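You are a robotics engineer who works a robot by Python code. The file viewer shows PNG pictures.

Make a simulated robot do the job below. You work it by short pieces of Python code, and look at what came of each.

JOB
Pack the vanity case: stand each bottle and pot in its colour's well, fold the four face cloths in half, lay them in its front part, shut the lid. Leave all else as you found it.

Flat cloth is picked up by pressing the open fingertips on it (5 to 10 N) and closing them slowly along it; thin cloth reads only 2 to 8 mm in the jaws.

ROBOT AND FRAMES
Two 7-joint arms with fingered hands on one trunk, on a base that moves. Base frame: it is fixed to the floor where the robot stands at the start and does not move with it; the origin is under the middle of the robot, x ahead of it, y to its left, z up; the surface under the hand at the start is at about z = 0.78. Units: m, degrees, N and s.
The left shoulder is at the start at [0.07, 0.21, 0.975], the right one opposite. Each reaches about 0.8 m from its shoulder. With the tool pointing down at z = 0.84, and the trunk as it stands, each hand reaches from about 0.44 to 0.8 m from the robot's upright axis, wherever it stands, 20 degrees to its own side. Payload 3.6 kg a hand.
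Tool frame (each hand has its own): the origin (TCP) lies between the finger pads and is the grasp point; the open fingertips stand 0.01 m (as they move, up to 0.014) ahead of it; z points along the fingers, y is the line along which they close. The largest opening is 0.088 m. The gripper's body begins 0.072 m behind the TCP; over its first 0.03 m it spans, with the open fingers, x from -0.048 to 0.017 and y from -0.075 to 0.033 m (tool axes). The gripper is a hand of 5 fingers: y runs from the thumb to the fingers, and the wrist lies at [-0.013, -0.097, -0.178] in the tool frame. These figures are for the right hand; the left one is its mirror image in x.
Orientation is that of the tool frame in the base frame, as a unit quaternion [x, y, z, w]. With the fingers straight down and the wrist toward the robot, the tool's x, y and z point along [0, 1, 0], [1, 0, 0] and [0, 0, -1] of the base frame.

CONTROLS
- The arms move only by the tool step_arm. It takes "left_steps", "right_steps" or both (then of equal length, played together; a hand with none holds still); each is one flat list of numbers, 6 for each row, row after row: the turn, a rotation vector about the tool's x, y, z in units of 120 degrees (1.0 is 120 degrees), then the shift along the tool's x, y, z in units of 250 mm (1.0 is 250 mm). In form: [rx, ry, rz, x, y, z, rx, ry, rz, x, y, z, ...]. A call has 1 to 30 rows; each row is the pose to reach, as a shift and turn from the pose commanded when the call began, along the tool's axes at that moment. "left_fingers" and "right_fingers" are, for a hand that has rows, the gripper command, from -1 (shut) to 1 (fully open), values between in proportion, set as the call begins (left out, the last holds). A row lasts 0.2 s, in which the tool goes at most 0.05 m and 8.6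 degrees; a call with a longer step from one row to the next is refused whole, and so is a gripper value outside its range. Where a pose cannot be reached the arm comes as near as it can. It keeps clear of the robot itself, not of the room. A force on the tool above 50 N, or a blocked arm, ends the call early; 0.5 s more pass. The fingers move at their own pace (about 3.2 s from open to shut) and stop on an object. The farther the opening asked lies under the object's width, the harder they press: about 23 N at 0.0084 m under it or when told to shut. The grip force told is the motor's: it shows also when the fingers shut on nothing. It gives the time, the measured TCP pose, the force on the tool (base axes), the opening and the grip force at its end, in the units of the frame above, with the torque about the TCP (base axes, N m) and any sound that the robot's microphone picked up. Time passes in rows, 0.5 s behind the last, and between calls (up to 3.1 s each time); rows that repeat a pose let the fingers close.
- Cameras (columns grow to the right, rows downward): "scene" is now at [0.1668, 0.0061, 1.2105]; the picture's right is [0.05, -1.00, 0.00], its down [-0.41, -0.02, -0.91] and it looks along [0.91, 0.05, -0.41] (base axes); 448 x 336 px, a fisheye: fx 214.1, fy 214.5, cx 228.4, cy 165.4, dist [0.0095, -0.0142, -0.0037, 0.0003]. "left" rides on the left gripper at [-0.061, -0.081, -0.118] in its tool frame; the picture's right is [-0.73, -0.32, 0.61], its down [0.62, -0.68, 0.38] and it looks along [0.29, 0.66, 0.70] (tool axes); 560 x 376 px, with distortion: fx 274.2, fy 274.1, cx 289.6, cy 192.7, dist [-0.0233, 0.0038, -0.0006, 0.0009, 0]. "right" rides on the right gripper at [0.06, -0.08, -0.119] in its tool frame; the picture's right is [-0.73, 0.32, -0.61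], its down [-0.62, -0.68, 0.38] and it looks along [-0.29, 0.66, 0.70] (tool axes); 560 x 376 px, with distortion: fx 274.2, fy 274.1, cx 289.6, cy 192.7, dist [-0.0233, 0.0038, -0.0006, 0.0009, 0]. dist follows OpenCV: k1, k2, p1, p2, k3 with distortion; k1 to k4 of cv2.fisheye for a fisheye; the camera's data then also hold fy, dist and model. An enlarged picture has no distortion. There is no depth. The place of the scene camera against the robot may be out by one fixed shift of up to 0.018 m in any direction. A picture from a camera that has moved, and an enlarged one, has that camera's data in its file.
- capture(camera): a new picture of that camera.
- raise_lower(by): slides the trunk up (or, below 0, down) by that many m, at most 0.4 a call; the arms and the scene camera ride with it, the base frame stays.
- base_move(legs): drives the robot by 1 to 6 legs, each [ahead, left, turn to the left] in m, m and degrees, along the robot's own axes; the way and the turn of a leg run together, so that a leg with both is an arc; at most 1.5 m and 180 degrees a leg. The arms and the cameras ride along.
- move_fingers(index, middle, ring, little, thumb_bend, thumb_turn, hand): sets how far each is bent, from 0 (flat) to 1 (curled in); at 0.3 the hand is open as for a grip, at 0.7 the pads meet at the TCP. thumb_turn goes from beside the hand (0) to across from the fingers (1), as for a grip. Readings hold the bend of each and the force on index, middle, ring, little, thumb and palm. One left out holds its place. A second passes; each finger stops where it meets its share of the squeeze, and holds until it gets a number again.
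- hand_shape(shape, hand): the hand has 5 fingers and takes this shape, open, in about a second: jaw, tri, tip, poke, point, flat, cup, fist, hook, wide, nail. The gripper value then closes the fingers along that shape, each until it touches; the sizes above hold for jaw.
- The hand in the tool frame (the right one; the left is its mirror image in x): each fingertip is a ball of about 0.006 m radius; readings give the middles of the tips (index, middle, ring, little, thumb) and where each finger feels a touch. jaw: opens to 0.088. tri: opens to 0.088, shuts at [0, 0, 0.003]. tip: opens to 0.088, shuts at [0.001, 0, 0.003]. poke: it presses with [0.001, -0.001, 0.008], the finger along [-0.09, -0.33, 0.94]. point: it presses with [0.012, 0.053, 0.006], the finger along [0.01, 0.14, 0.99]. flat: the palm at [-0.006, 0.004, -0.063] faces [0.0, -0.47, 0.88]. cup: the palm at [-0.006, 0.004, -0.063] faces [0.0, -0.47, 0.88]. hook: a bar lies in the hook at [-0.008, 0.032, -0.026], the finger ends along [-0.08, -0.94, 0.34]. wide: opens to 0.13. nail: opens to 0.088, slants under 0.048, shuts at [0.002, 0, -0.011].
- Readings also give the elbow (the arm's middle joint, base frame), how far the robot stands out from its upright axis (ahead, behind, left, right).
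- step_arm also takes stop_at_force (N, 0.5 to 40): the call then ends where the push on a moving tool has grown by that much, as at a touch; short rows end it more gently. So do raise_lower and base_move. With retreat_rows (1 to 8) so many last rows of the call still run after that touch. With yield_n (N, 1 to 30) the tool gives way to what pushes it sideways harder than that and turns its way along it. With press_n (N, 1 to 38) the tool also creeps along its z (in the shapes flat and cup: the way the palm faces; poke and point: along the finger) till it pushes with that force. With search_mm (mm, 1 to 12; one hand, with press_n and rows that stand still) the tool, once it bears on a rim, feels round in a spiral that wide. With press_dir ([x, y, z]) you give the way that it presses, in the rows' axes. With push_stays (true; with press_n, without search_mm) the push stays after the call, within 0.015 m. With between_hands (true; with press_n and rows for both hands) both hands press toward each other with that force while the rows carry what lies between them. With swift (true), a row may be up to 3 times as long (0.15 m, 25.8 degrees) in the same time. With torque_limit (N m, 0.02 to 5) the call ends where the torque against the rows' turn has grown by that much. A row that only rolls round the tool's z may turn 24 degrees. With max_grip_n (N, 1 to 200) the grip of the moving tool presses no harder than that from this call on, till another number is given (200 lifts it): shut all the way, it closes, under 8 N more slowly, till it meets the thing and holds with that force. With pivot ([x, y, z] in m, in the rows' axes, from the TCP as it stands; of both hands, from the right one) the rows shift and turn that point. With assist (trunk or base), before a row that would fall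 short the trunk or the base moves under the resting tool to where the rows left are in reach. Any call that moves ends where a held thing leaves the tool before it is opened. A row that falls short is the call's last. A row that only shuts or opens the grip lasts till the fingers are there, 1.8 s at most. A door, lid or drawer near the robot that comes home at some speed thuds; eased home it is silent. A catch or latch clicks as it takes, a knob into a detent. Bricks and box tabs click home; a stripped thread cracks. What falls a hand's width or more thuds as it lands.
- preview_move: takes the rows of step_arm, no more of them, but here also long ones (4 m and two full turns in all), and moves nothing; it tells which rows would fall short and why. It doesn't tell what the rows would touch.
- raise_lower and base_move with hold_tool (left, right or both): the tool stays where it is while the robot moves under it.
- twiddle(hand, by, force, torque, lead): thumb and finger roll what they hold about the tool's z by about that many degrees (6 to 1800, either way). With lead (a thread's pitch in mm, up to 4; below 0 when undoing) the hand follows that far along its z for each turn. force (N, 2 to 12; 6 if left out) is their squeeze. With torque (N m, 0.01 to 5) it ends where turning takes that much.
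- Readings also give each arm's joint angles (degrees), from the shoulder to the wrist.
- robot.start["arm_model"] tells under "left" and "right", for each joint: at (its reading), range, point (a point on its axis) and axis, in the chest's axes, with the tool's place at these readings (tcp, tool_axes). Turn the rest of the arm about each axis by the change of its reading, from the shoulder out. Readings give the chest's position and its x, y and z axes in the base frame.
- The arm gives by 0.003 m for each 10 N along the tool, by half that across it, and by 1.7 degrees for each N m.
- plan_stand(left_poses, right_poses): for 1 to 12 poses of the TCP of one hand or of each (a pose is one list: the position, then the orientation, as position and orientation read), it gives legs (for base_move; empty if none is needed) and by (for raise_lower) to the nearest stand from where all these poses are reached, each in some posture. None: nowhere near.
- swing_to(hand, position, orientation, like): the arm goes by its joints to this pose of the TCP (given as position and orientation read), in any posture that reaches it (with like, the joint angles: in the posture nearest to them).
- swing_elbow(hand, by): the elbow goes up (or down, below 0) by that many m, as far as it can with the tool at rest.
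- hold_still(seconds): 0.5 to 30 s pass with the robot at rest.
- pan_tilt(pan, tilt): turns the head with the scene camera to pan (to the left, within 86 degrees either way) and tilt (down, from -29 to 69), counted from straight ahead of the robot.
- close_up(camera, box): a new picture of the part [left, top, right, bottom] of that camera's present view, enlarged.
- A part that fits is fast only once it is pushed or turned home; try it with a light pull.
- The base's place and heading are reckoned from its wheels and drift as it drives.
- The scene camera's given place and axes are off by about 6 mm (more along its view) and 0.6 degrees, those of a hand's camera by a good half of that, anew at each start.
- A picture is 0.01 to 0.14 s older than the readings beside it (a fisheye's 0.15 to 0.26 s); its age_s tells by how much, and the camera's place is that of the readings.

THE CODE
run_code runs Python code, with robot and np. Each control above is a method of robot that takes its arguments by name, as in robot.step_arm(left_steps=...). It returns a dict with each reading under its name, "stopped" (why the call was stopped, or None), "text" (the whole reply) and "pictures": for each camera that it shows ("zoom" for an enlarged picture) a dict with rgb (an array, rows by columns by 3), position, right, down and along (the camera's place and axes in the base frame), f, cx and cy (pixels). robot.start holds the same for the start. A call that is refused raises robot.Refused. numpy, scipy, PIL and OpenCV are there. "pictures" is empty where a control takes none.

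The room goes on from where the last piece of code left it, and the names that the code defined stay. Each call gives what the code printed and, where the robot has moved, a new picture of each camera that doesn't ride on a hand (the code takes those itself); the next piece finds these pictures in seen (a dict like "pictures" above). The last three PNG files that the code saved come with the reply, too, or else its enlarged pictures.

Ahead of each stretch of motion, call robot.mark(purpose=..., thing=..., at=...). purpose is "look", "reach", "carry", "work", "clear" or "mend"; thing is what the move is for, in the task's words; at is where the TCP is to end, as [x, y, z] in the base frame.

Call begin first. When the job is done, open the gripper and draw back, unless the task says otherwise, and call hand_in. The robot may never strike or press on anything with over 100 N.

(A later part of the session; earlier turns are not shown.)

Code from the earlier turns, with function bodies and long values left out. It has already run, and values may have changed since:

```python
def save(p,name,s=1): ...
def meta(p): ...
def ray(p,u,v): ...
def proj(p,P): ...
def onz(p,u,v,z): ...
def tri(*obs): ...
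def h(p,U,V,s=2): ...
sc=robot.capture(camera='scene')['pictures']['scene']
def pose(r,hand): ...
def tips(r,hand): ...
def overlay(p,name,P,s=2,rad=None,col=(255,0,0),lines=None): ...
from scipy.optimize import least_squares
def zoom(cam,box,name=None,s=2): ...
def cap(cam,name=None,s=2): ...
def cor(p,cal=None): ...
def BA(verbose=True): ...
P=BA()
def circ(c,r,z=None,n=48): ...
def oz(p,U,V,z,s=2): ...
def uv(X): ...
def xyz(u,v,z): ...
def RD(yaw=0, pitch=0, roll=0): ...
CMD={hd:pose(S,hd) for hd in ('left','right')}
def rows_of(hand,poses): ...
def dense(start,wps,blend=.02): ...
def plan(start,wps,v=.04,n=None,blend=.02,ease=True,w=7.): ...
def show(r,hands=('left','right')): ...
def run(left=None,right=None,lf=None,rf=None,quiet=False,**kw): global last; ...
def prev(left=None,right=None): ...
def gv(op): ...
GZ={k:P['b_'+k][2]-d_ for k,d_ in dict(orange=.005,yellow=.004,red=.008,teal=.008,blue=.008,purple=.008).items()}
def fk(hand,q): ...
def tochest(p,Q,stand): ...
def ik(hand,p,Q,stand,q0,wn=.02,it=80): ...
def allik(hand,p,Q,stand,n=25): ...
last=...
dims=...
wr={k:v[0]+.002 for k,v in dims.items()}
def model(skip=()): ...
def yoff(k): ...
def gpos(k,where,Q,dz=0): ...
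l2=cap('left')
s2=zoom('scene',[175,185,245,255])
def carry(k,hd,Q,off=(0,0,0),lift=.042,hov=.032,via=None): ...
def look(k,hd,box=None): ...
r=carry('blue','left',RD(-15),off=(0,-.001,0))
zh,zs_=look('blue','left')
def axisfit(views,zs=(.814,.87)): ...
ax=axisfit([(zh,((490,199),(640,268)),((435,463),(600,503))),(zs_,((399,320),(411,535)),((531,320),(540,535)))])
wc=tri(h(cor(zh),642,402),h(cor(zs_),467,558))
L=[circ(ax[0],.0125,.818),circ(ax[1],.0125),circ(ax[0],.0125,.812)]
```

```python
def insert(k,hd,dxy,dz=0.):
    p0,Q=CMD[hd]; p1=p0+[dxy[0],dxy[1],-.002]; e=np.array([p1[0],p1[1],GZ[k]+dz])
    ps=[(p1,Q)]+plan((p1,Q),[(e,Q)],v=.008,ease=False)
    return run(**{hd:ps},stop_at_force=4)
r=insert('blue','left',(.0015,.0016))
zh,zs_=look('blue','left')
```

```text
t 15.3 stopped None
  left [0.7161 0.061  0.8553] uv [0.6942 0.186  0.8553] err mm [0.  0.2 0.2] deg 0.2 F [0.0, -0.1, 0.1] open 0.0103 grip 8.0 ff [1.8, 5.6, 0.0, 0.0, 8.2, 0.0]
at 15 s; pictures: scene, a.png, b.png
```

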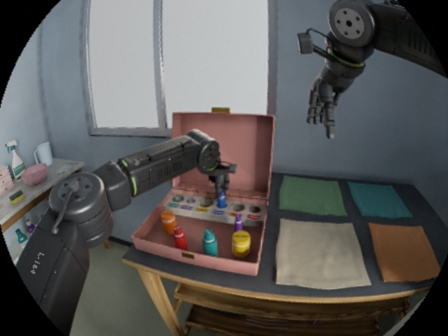

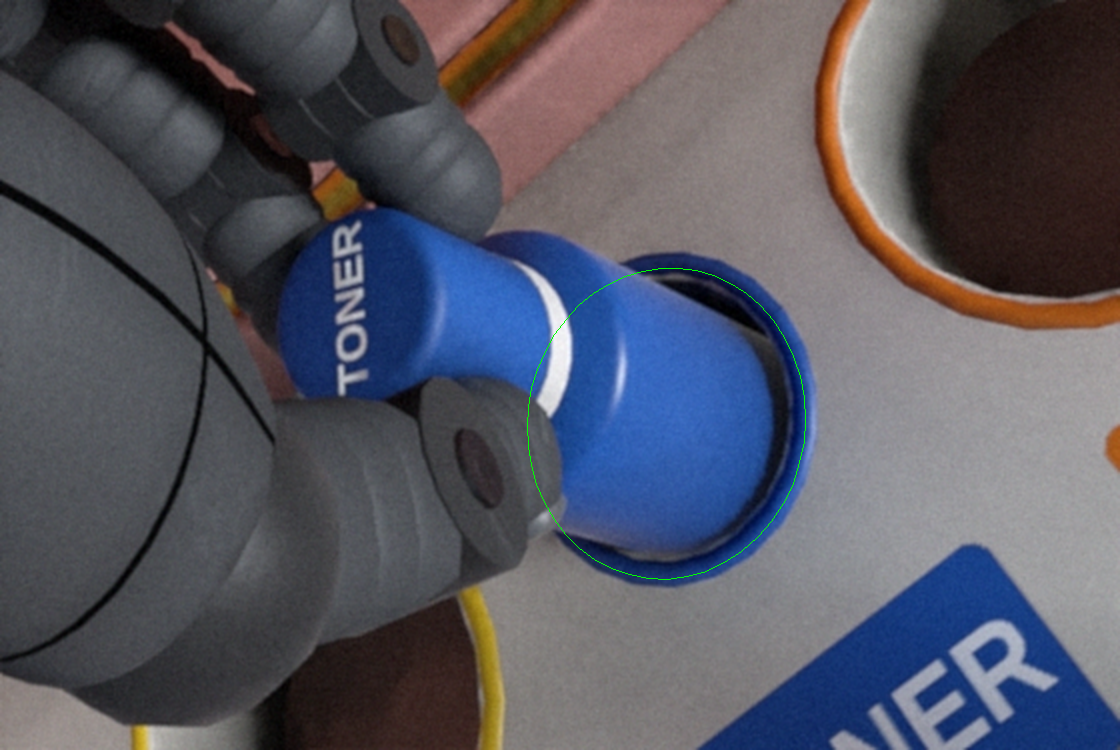

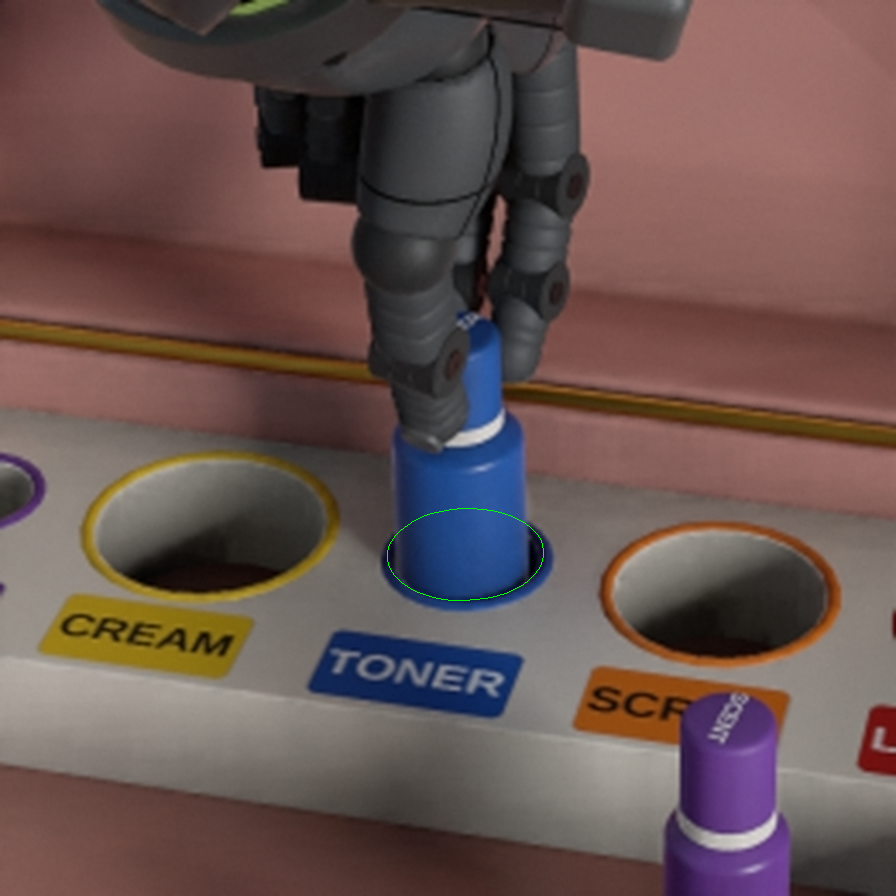

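```python
def nm(k): return k+(' pot' if k in('orange','yellow') else ' bottle')
def release(k,hd,op):
    robot.mark(purpose='clear',thing=nm(k),at=[float(x) for x in CMD[hd][0]+[0,0,.03]])
    return run(**{hd:[CMD[hd]],hd[0]+'f':gv(op)})
def reach(k,hd,Q,zc,op):
    p0,Q0=CMD[hd]; c_=P['b_'+k]; e=np.array([c_[0],c_[1],GZ[k]])-Q.apply([0,-.0005,0])
    robot.mark(purpose='reach',thing=nm(k),at=[float(x) for x in e])
    wps=[(np.r_[p0[:2],zc],Q0),(np.r_[e[:2],zc],Q),(e,Q)]
    return run(**{hd:plan(CMD[hd],wps,v=.03,blend=.016),hd[0]+'f':gv(op)})
def grip(hd,f=8):
    r=run(**{hd:[CMD[hd]],hd[0]+'f':-1},max_grip_n=f); print(r[hd+'_fingertips'],r.get(hd+'_touch')); return r
release('blue','left',.036)
P['b_blue']=np.r_[P['w_blue'][:2],P['b_blue'][2]]
reach('purple','left',RD(-15),.893,.036)
grip('left')
l2=cap('left'); overlay(cor(l2),'a.png',None,s=2,lines=model(),col=(0,255,0))
```

```text
t 17.0 stopped None
  left [0.7162 0.061  0.8556] uv [0.6943 0.186  0.8556] err mm [0.1 0.2 0.5] deg 0.2 F [0.0, -0.3, 0.2] open 0.0355 grip 0.0 ff [0.0, 0.1, 0.0, 0.0, 0.0, 0.1]
t 19.2 stopped None
  left [0.6082 0.0072 0.8482] uv [0.5974 0.1141 0.8482] err mm [-0.9  0.2  0.4] deg 0.2 F [0.2, -0.3, 0.2] open 0.0355 grip 0.1 ff [0.0, 0.0, 0.1, 0.0, 0.0, 0.1]
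t 21.3 stopped None
  left [0.6083 0.0074 0.8481] uv [0.5975 0.1143 0.8481] err mm [-0.8  0.4  0.3] deg 0.2 F [0.0, 0.1, 0.5] open 0.006 grip 5.7 ff [2.9, 4.8, 0.0, 0.1, 7.3, 0.0]
[[-0.007, 0.0089, 0.0027], [0.0074, 0.0082, 0.0042], [0.0208, -0.0054, -0.0515], [0.0301, -0.0069, -0.0564], [0.0, -0.0131, 0.0028]] [[-0.0043, 0.0063, 0.0033], [0.0038, 0.0046, 0.0036], None, None, [0.0, -0.008, 0.0029]]
at 21 s; pictures: scene, a.png
```

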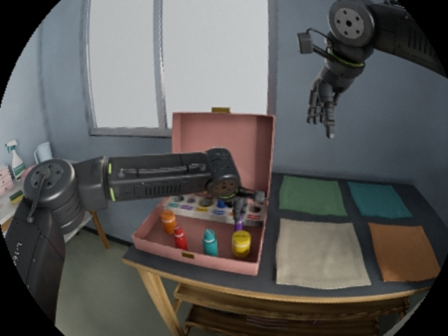

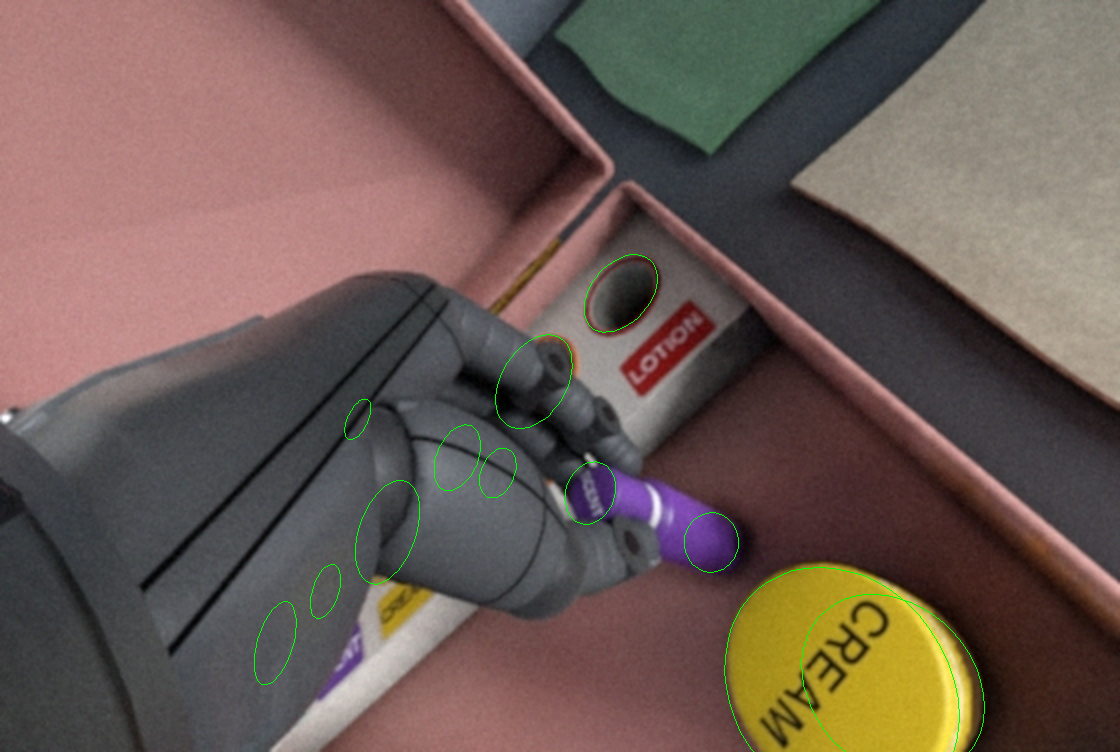

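```python
r=carry('purple','left',RD(-12),off=(-.0007,-.0012,0))
zh,zs_=look('purple','left')
```

```text
t 24.1 stopped None
  left [0.7331 0.1625 0.8802] uv [0.6931 0.2889 0.8802] err mm [0.1 0.3 0.4] deg 0.3 F [0.0, 0.0, -0.3] open 0.0073 grip 5.6 ff [1.8, 4.2, 0.0, 0.0, 7.0, 0.1]
at 24 s; pictures: scene, a.png, b.png
```

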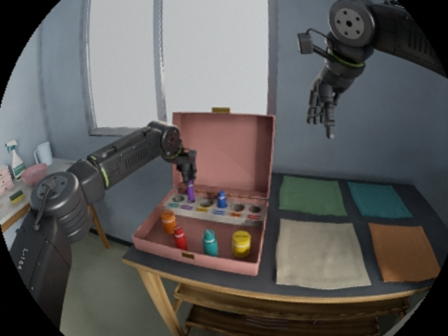

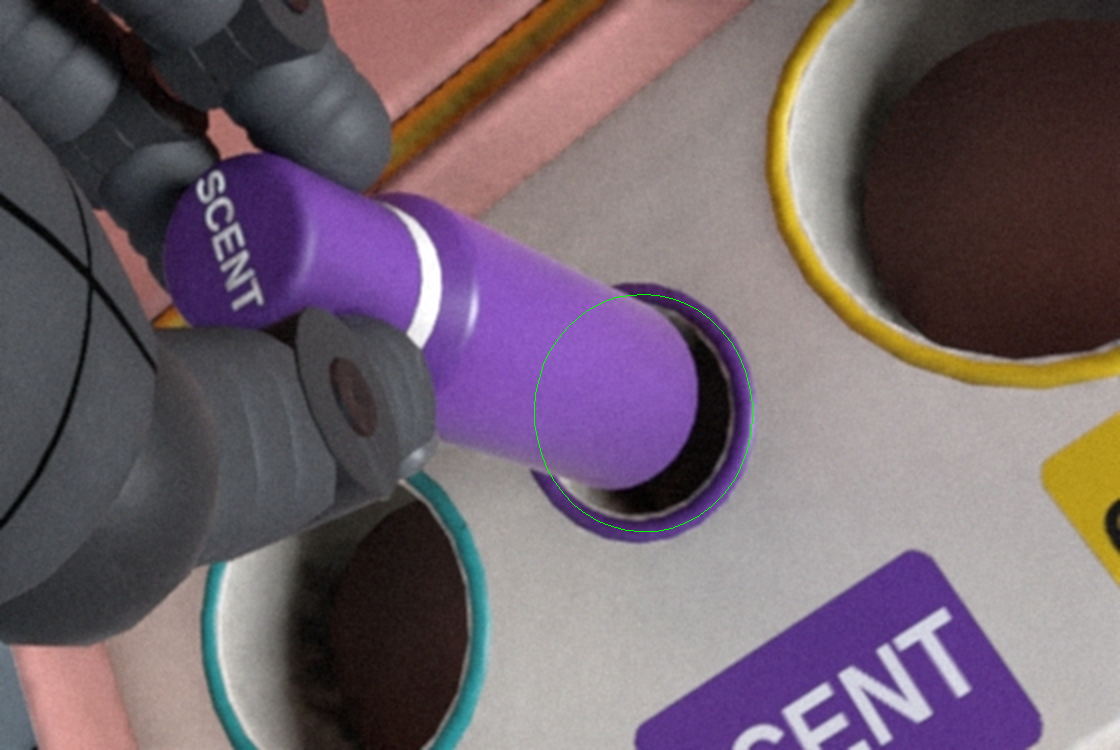

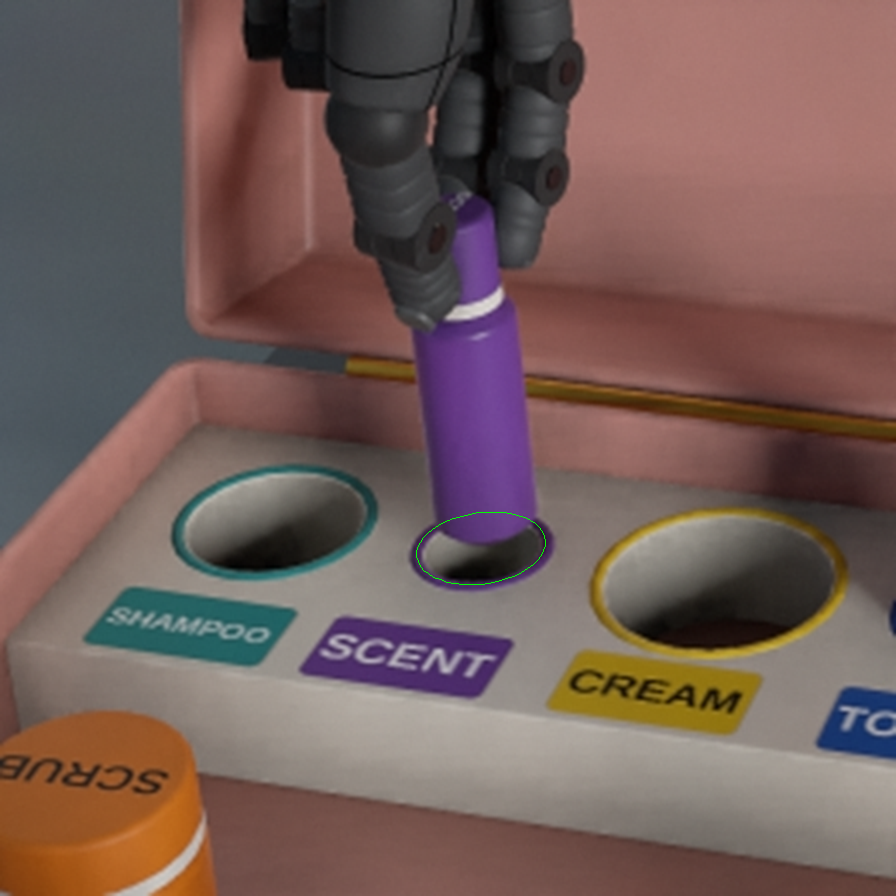

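```python
ax=axisfit([(zh,((480,222),(640,297)),((442,441),(560,474))),(zs_,((414,335),(435,505)),((517,320),(537,495)))])
wc=tri(h(cor(zh),640,412),h(cor(zs_),482,548)); print(wc,(ax-wc[0])*1000)
d_=wc[0][:2]-(.85*ax[0,:2]+.15*ax[1,:2]); print(d_)
assert np.linalg.norm(d_)<.005
r=insert('purple','left',d_)
```

```text
(array([0.7314, 0.1616, 0.8122]), [0.1, 0.1]) [[-3.1196 -2.9705  1.8   ]
 [-4.202  -2.0758 57.8   ]]
[0.0033 0.0028]
t 26.2 stopped None
  left [0.7359 0.1657 0.848 ] uv [0.6953 0.2926 0.848 ] err mm [-0.4  0.7  0.2] deg 0.3 F [-0.7, -0.3, 0.8] open 0.0075 grip 5.6 ff [2.0, 4.0, 0.0, 0.1, 7.0, 0.1]
at 26 s; pictures: scene
```

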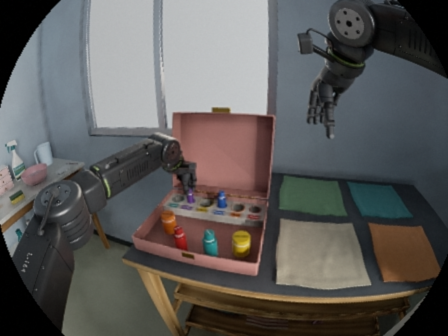

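```python
zh,zs_=look('purple','left')
release('purple','left',.036)
P['b_purple']=np.r_[P['w_purple'][:2],P['b_purple'][2]]
GZ['orange']=P['b_orange'][2]-.006
reach('orange','left',RD(-15),.885,.06)
l2=cap('left'); overlay(cor(l2),'c.png',None,s=2,lines=model(),col=(0,255,0))
```

```text
t 28.1 stopped None
  left [0.7362 0.1657 0.8477] uv [0.6956 0.2926 0.8477] err mm [-0.1  0.7 -0.1] deg 0.3 F [-0.2, -0.3, 0.4] open 0.0348 grip 0.0 ff [0.0, 0.0, 0.1, 0.0, 0.0, 0.1]
t 31.0 stopped None
  left [0.6126 0.2023 0.8409] uv [0.5675 0.3069 0.8409] err mm [-0.4  0.9 -0.2] deg 0.2 F [0.0, 0.0, 0.1] open 0.061 grip 0.0 ff [0.0, 0.0, 0.1, 0.0, 0.0, 0.0]
at 31 s; pictures: scene, a.png, b.png, c.png
```

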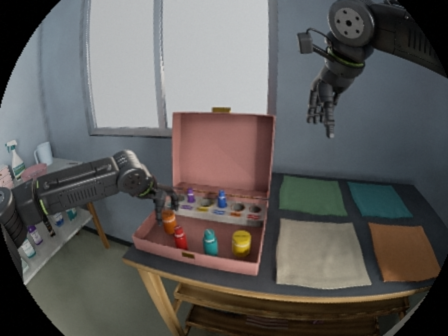

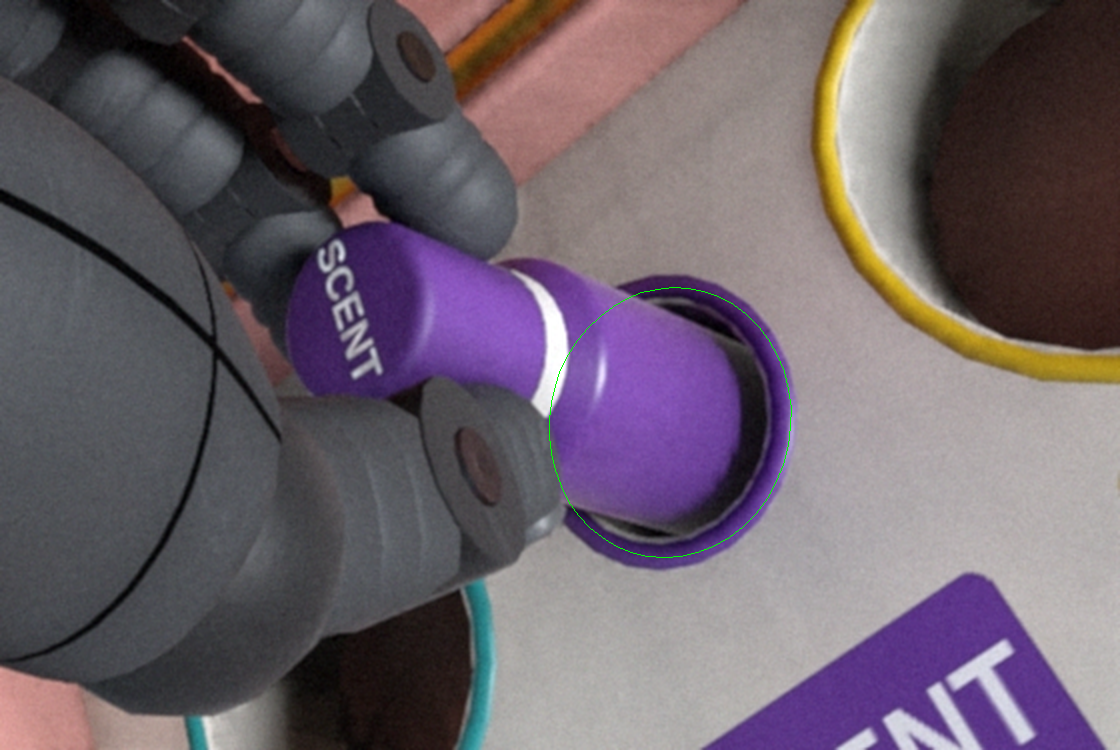

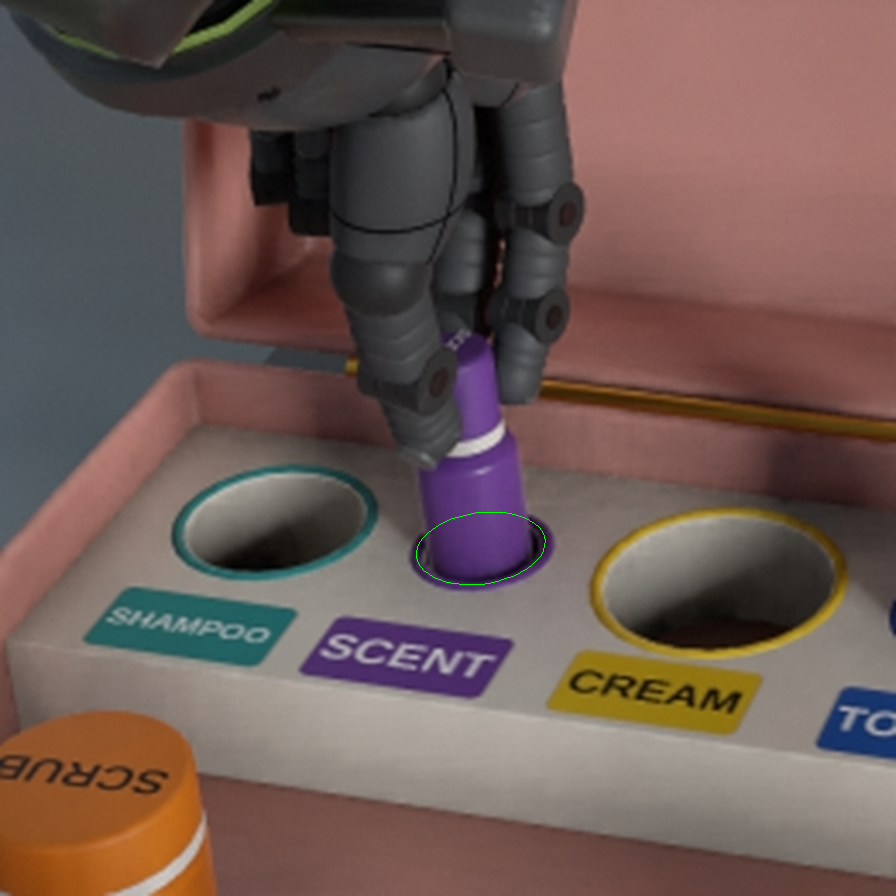

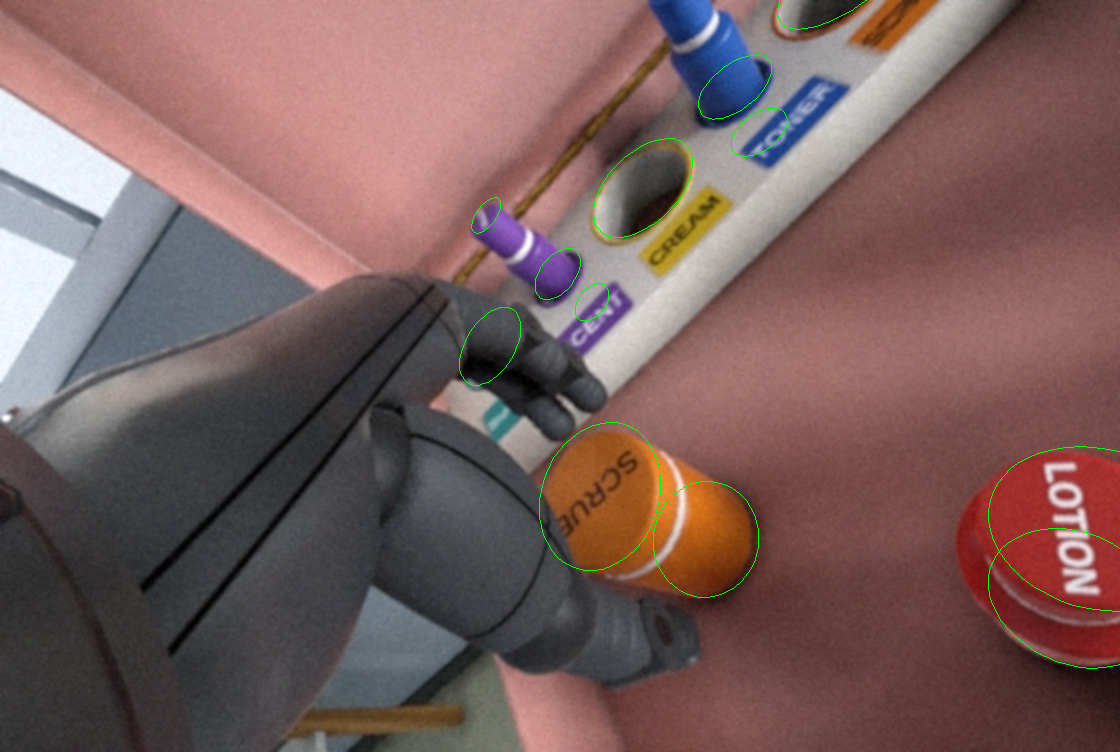

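```python
r=grip('left',10)
assert .028<r['left_opening']<.042
r=carry('orange','left',RD(-15),off=(-.001,-.001,0),via=[xyz(.63,.15,GZ['orange']+.046)])
zh,zs_=look('orange','left')
```

```text
t 33.3 stopped None
  left [0.6126 0.2017 0.841 ] uv [0.5676 0.3063 0.841 ] err mm [-0.4  0.3 -0.1] deg 0.2 F [0.2, 0.3, 0.2] open 0.0283 grip 10.1 ff [4.2, 5.8, 0.0, 0.0, 10.2, 0.0]
[[-0.0078, 0.0181, 0.0027], [0.0068, 0.0178, 0.004], [0.0216, -0.0057, -0.0516], [0.0311, -0.0061, -0.0555], [-0.0007, -0.025, 0.0032]] [[-0.0052, 0.0145, 0.0031], [0.006, 0.0144, 0.0039], None, None, [0.0002, -0.0213, 0.0035]]
t 37.2 stopped None
  left [0.7059 0.0104 0.8732] uv [0.6931 0.1344 0.8732] err mm [0.1 0.5 0.1] deg 0.2 F [-0.1, -0.2, -0.6] open 0.028 grip 9.9 ff [4.3, 6.1, 0.0, 0.0, 10.1, 0.0]
at 37 s; pictures: scene, a.png, b.png
```

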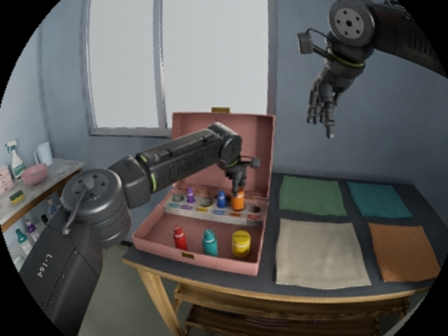

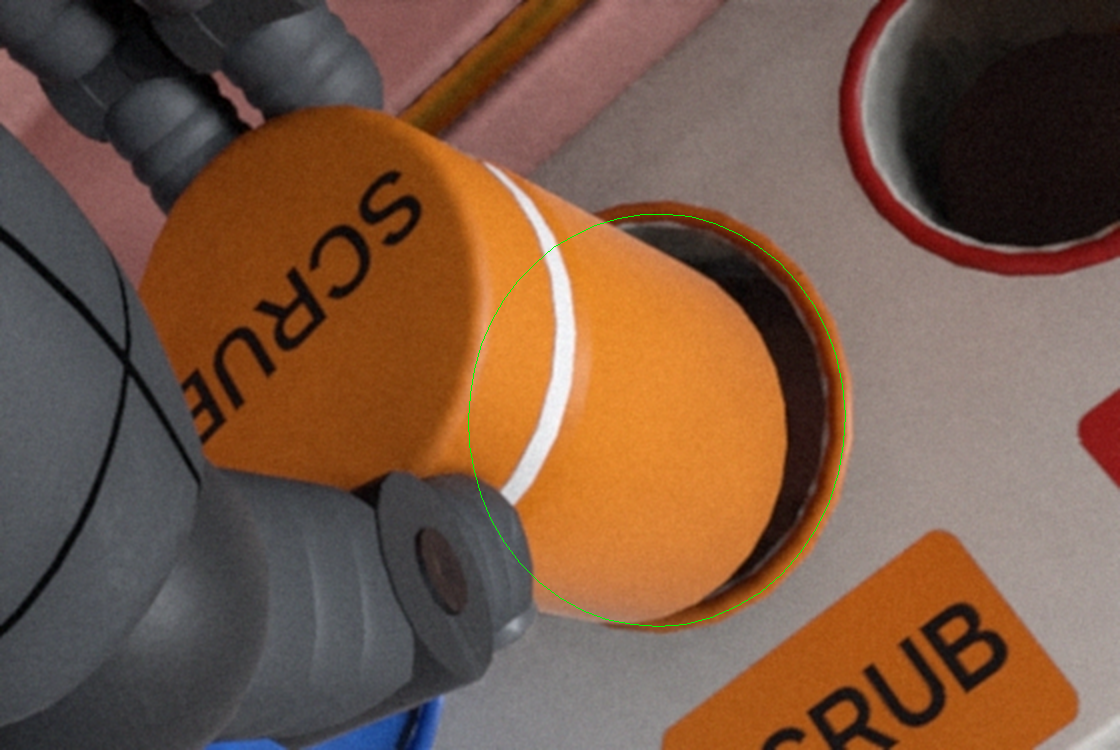

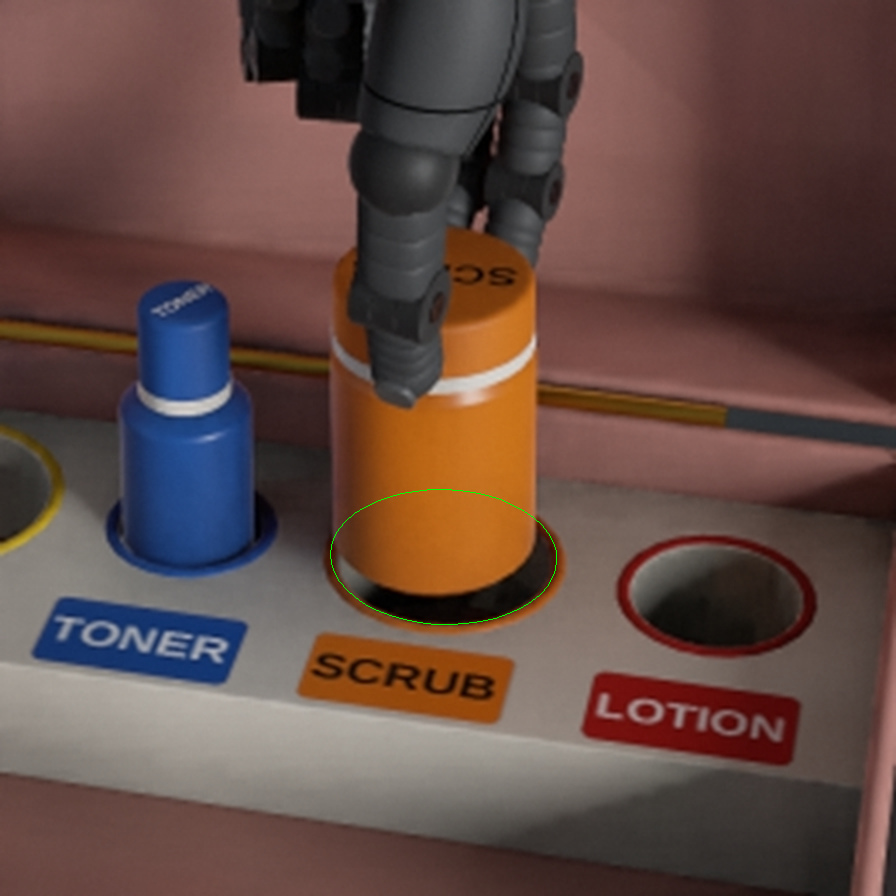

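```python
def footfit(k,views,wells):
    r_=dims[k][0]-.0004
    def f(x):
        out=[]
        for p,ps in views:
            for q in ps: out.append((np.linalg.norm(oz(p,*q,x[2])[:2]-x[:2])-r_)/.0003)
        return np.r_[out,(x[2]-.8185)/.001]
    s=least_squares(f,np.r_[P['w_'+k][:2],.818],x_scale=.001)
    wc=tri(*[h(cor(p),*q) for (p,_),q in zip(views,wells)])
    d_=wc[0][:2]-s.x[:2]; print('foot',s.x,'well',wc,'d mm',d_*1000,'res',s.fun.round(1)); return d_
d_=footfit('orange',[(zh,[(730,293),(765,350),(786,420),(775,500),(740,570),(690,605)]),(zs_,[(345,560),(380,585),(437,595),(490,585),(530,555)])],[(658,417),(445,559)])
assert np.linalg.norm(d_)<.005
r=insert('orange','left',d_,dz=.0005)
zh,zs_=look('orange','left')
```

```text
foot [0.7028 0.0114 0.8176] well (array([0.7028, 0.0087, 0.8124]), [0.2, 0.2]) d mm [-0.0015 -2.7199] res [ 0.6 -1.9 -1.3 -1.3  1.   1.  -0.1  0.1 -0.1  0.2  2.9 -0.9]
t 38.7 stopped stopped in row 4 (left hand): the force on the tool changed by as much as was asked; the commanded pose now lies on the row's line, as far along as the tool got
  left [0.7067 0.0075 0.8647] uv [0.6944 0.1317 0.8647] err mm [ 0.9  0.3 23.1] deg 0.2 F [0.5, 0.2, -0.6] open 0.0275 grip 10.7 ff [4.6, 6.4, 0.0, 0.1, 9.9, 0.1]
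at 39 s; pictures: scene, a.png, b.png
```

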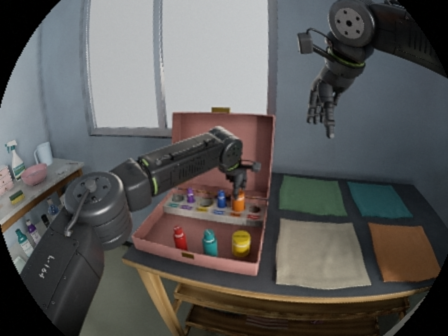

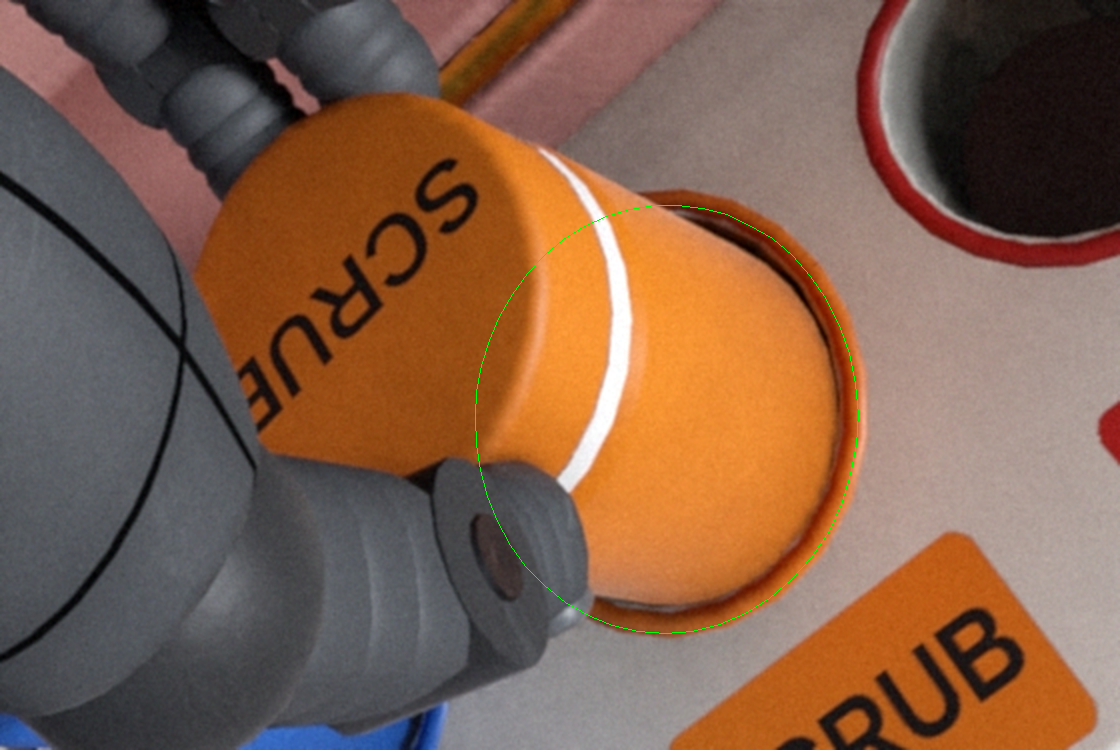

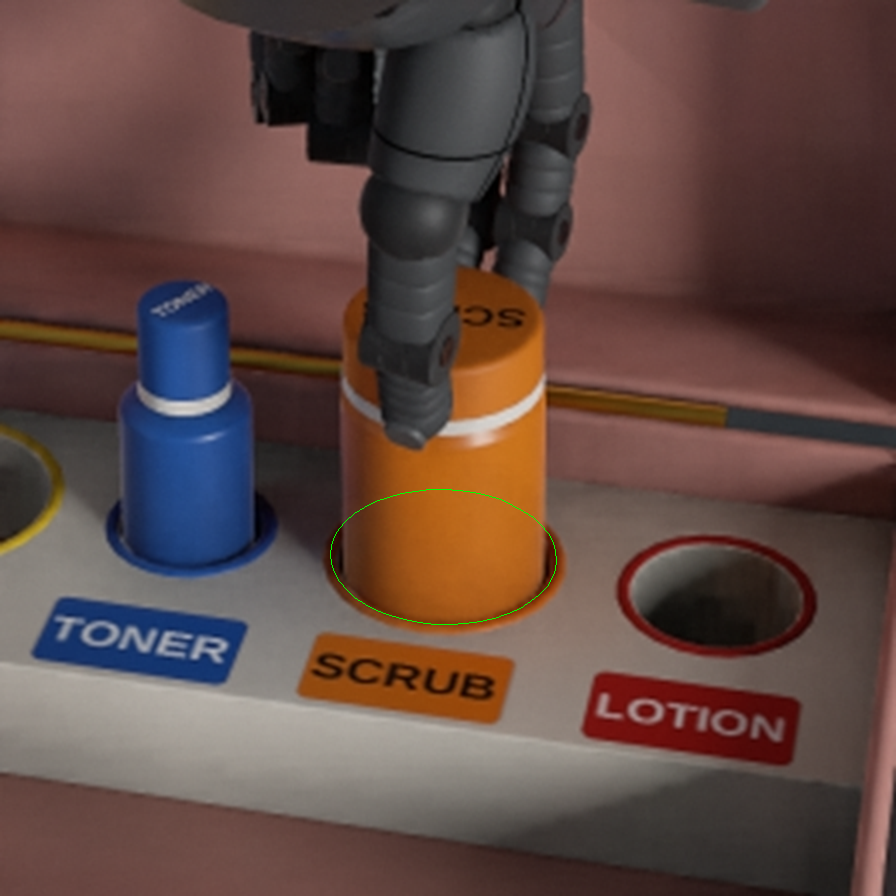

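```python
CMD['left']=(np.array([.7063,.0074,.8645]),RD(-15))
r=insert('orange','left',(.0003,0),dz=.0005)
```

```text
t 40.2 stopped None
  left [0.7064 0.0074 0.8418] uv [0.6941 0.1316 0.8418] err mm [-0.2  0.   0.2] deg 0.1 F [2.0, -0.5, 0.0] open 0.0275 grip 9.9 ff [5.4, 7.0, 0.1, 0.0, 9.8, 0.1]
at 40 s; pictures: scene
```

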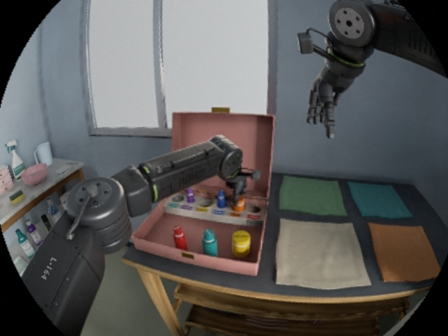

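```python
def release(k,hd,op,back=.002):
    p0,Q=CMD[hd]
    robot.mark(purpose='clear',thing=nm(k),at=[float(x) for x in p0+[0,0,.03]])
    r=run(**{hd:[(p0-Q.apply([0,back*s_,0]),Q) for s_ in (0,.3,.7,1,1)],hd[0]+'f':gv(op)})
    P['b_'+k]=np.r_[P['w_'+k][:2],P['b_'+k][2]]
    return r
def reach(k,hd,Q,zc,op,ahead=.002):
    p0,Q0=CMD[hd]; c_=P['b_'+k]; e=np.array([c_[0],c_[1],GZ[k]])+Q.apply([0,ahead,0])
    robot.mark(purpose='reach',thing=nm(k),at=[float(x) for x in e])
    wps=[(np.r_[p0[:2],zc],Q0),(np.r_[e[:2],zc],Q),(e,Q)]
    return run(**{hd:plan(CMD[hd],wps,v=.03,blend=.016),hd[0]+'f':gv(op)})
r=release('orange','left',.052)
print(r['left_fingertips'])
```

```text
t 42.3 stopped None
  left [0.7042 0.008  0.842 ] uv [0.6918 0.1318 0.842 ] err mm [-0.5  0.1  0.4] deg 0.2 F [-0.1, -0.2, 0.2] open 0.0535 grip 0.1 ff [0.0, 0.1, 0.1, 0.0, 0.0, 0.0]
[[-0.0078, 0.0317, 0.0039], [0.0071, 0.0321, 0.0029], [0.0216, -0.0053, -0.0467], [0.0307, -0.0078, -0.0516], [0.0013, -0.0334, 0.0032]]
at 42 s; pictures: scene
```

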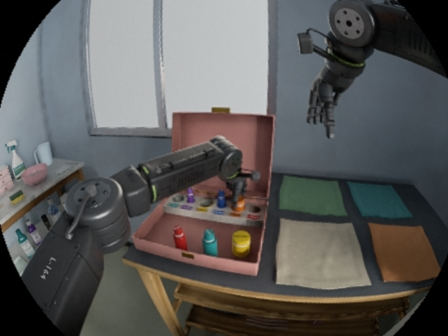

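```python
GZ['yellow']=P['b_yellow'][2]-.005
r=reach('yellow','left',RD(-15),.882,.064)
l2=cap('left'); overlay(cor(l2),'c.png',None,s=2,lines=model(),col=(0,255,0))
s2=zoom('scene',[185,180,275,270],'b.png')
```

```text
t 45.5 stopped None
  left [ 0.5485 -0.0014  0.8344] uv [0.5402 0.0951 0.8344] err mm [-0.6 -0.1  0.7] deg 0.2 F [0.3, 0.2, -0.1] open 0.0655 grip 0.2 ff [0.1, 0.0, 0.0, 0.0, 0.1, 0.0]
at 45 s; pictures: scene, c.png, b.png
```

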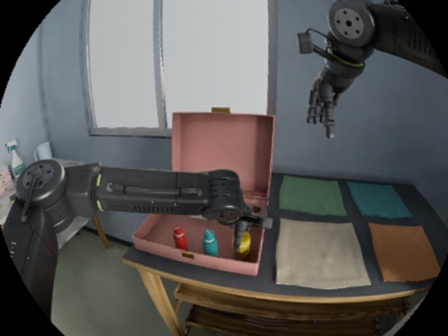

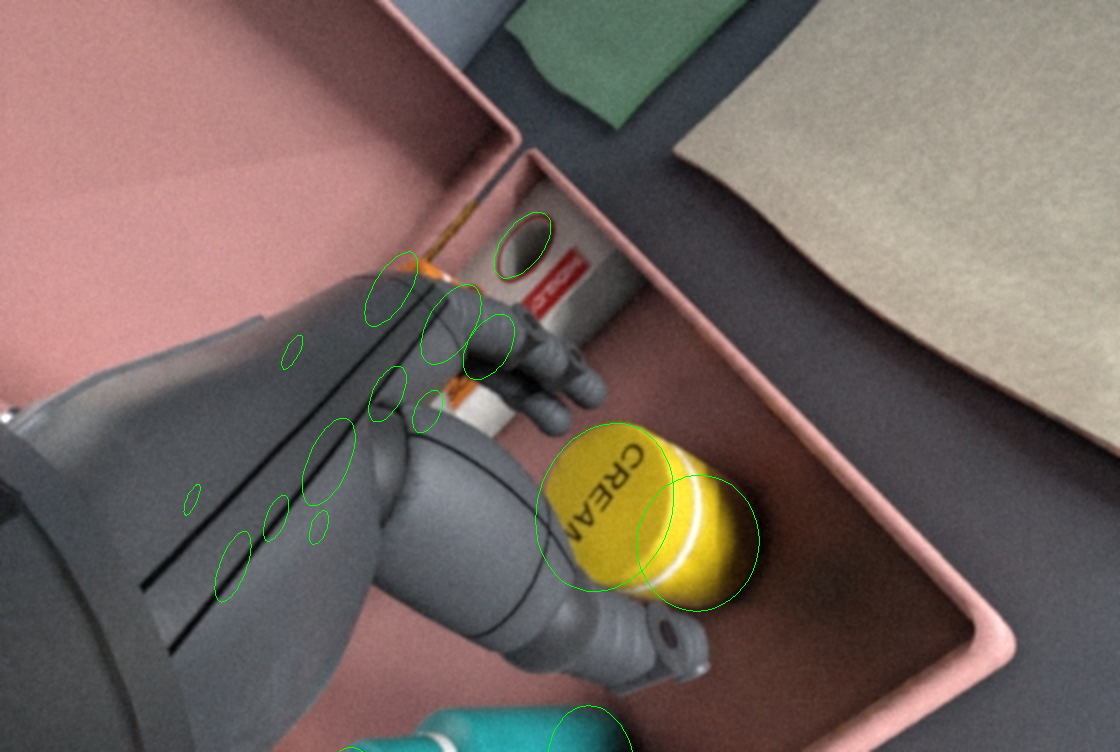

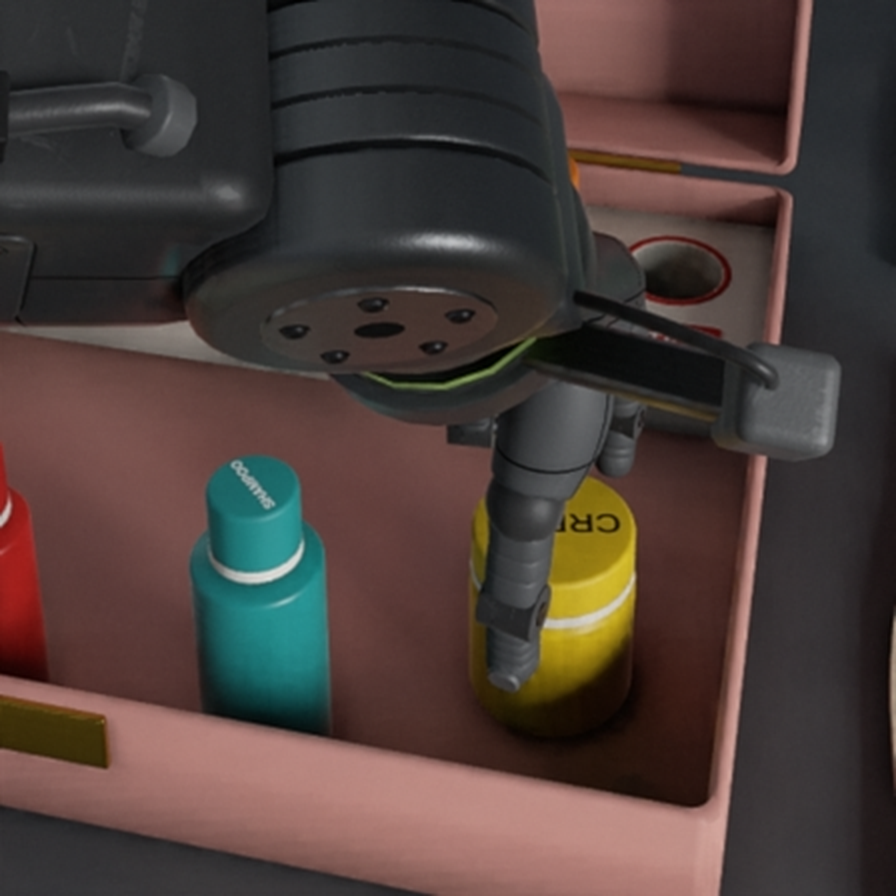

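```python
r=grip('left',10)
assert .028<r['left_opening']<.046
zc=GZ['yellow']+.045
r=carry('yellow','left',RD(-12),off=(0,-.0035,0),via=[xyz(.59,.125,zc),xyz(.635,.232,zc)])
zh,zs_=look('yellow','left')
```

```text
t 47.8 stopped None
  left [ 0.5488 -0.0014  0.8344] uv [0.5405 0.0952 0.8344] err mm [-0.3 -0.1  0.7] deg 0.2 F [0.3, 0.4, 0.1] open 0.0325 grip 10.3 ff [4.9, 4.8, 0.0, 0.0, 9.6, 0.0]
[[-0.007, 0.0204, 0.003], [0.0073, 0.0203, 0.0031], [0.02, -0.0056, -0.0517], [0.03, -0.0069, -0.0557], [0.0, -0.028, 0.0028]] [[-0.0074, 0.0171, 0.0042], [0.0058, 0.0163, 0.0024], None, None, [-0.001, -0.0238, 0.0032]]
t 51.2 stopped None
  left [0.7253 0.1112 0.8659] uv [0.6944 0.2371 0.8659] err mm [-0.1  0.1  0.2] deg 0.2 F [-0.1, 0.1, -0.6] open 0.0323 grip 9.9 ff [5.2, 4.9, 0.0, 0.0, 9.9, 0.0]
at 51 s; pictures: scene, a.png, b.png
```

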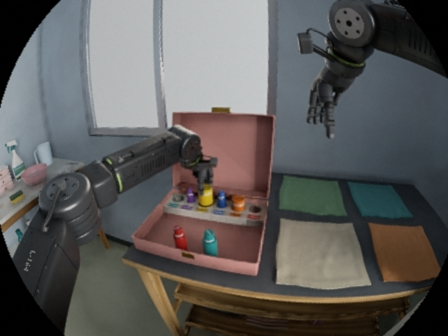

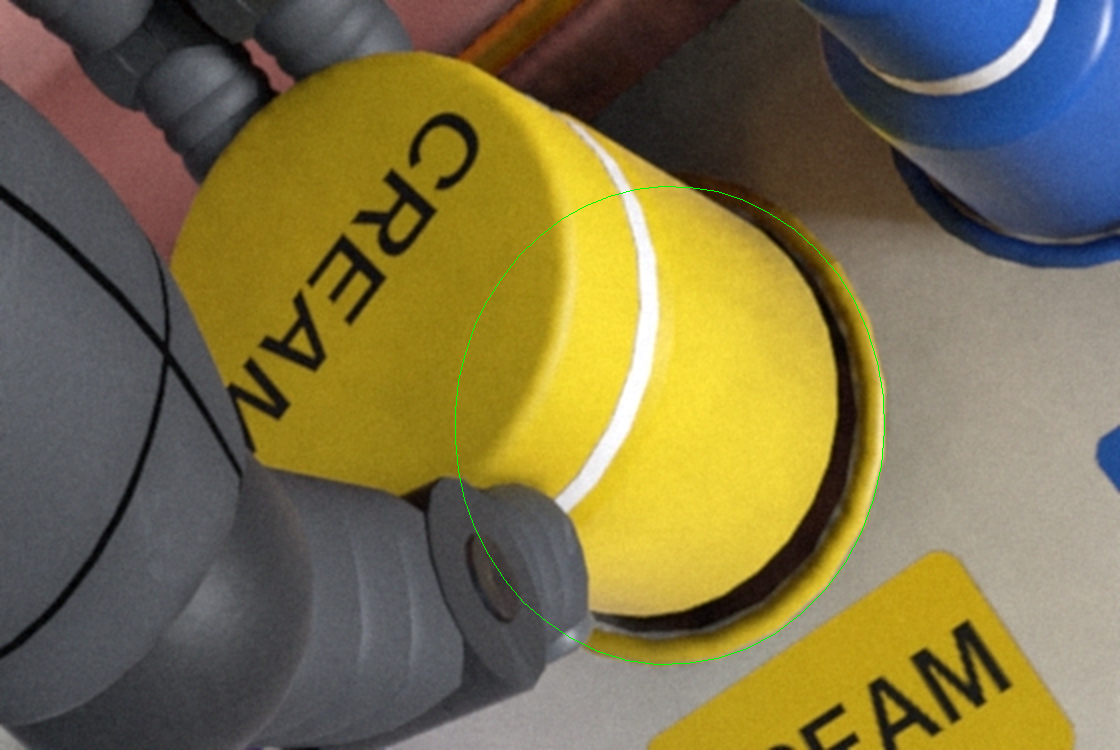

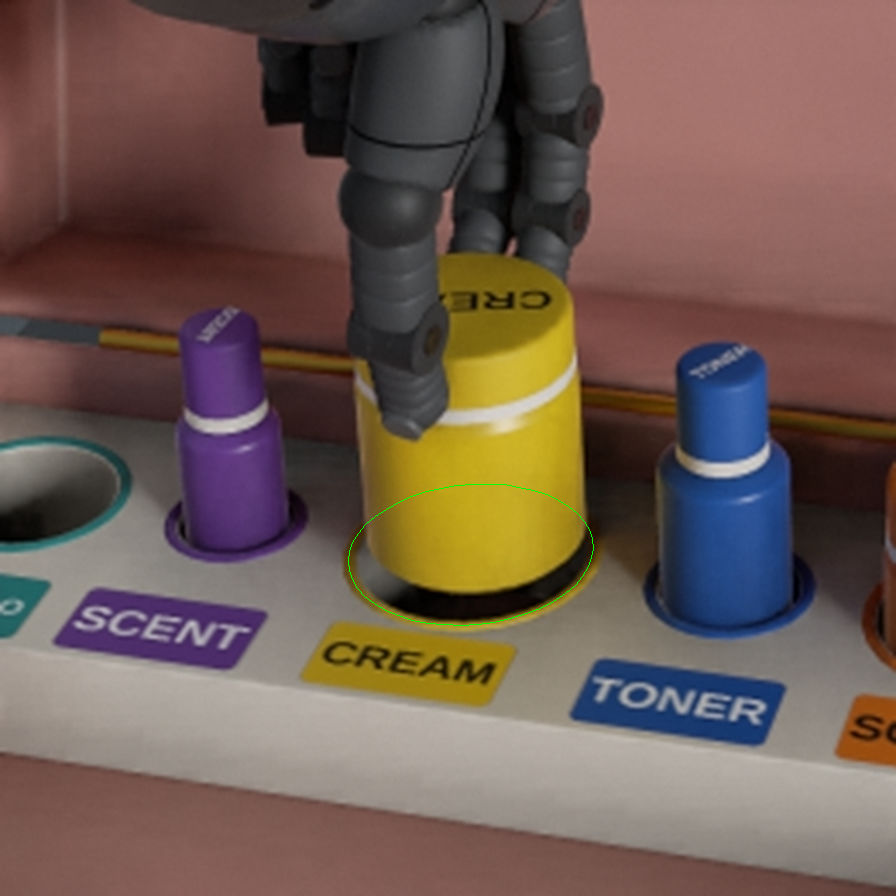

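```python
def circfit(views,r_,z0,zs,x0):
    def f(x):
        out=[]
        for p,ps in views:
            for q in ps: out.append((np.linalg.norm(oz(p,*q,x[2])[:2]-x[:2])-(r_ if r_ else x[3]))/.0003)
        return np.r_[out,(x[2]-z0)/zs,(x[3]-.02)*1]
    s=least_squares(f,np.r_[x0[:2],z0,.02],x_scale=.001); print(s.x,s.fun.round(1)); return s.x
ft=circfit([(zh,[(775,243),(820,310),(837,385),(826,470),(790,545),(730,592),(660,614)]),(zs_,[(372,550),(410,582),(470,592),(530,580),(578,545)])],.0211,.8178,.0007,P['w_yellow'])
wl=circfit([(zh,[(740,185),(838,265),(884,400),(860,515),(790,615),(670,665),(600,655)]),(zs_,[(345,565),(380,610),(465,631),(550,610),(602,555)])],None,.8122,.0003,P['w_yellow'])
d_=wl[:2]-ft[:2]; print(d_*1000)
```

```text
[0.722  0.1104 0.8176 0.02  ] [ 0.2 -0.2 -0.5 -0.7  0.6 -0.   0.4  0.4 -0.3  0.1 -0.1  1.  -0.3  0. ]
[0.7237 0.1118 0.811  0.0256] [-0.6 -1.3 -1.1 -2.4 -1.1  0.5  0.6 -0.3 -0.8  2.9  1.7  1.9 -3.9  0. ]
[1.6399 1.3673]
at 51 s; pictures: none, as the robot has not moved
```

```python
r=insert('yellow','left',(.0007,.0012),dz=.002)
zh,zs_=look('yellow','left')
```

```text
t 53.2 stopped None
  left [0.7259 0.1118 0.8361] uv [0.6949 0.2378 0.8361] err mm [-0.2 -0.5  0.4] deg 0.2 F [-0.1, 0.2, -0.7] open 0.0325 grip 9.9 ff [5.1, 4.7, 0.1, 0.1, 9.9, 0.1]
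at 53 s; pictures: scene, a.png, b.png
```

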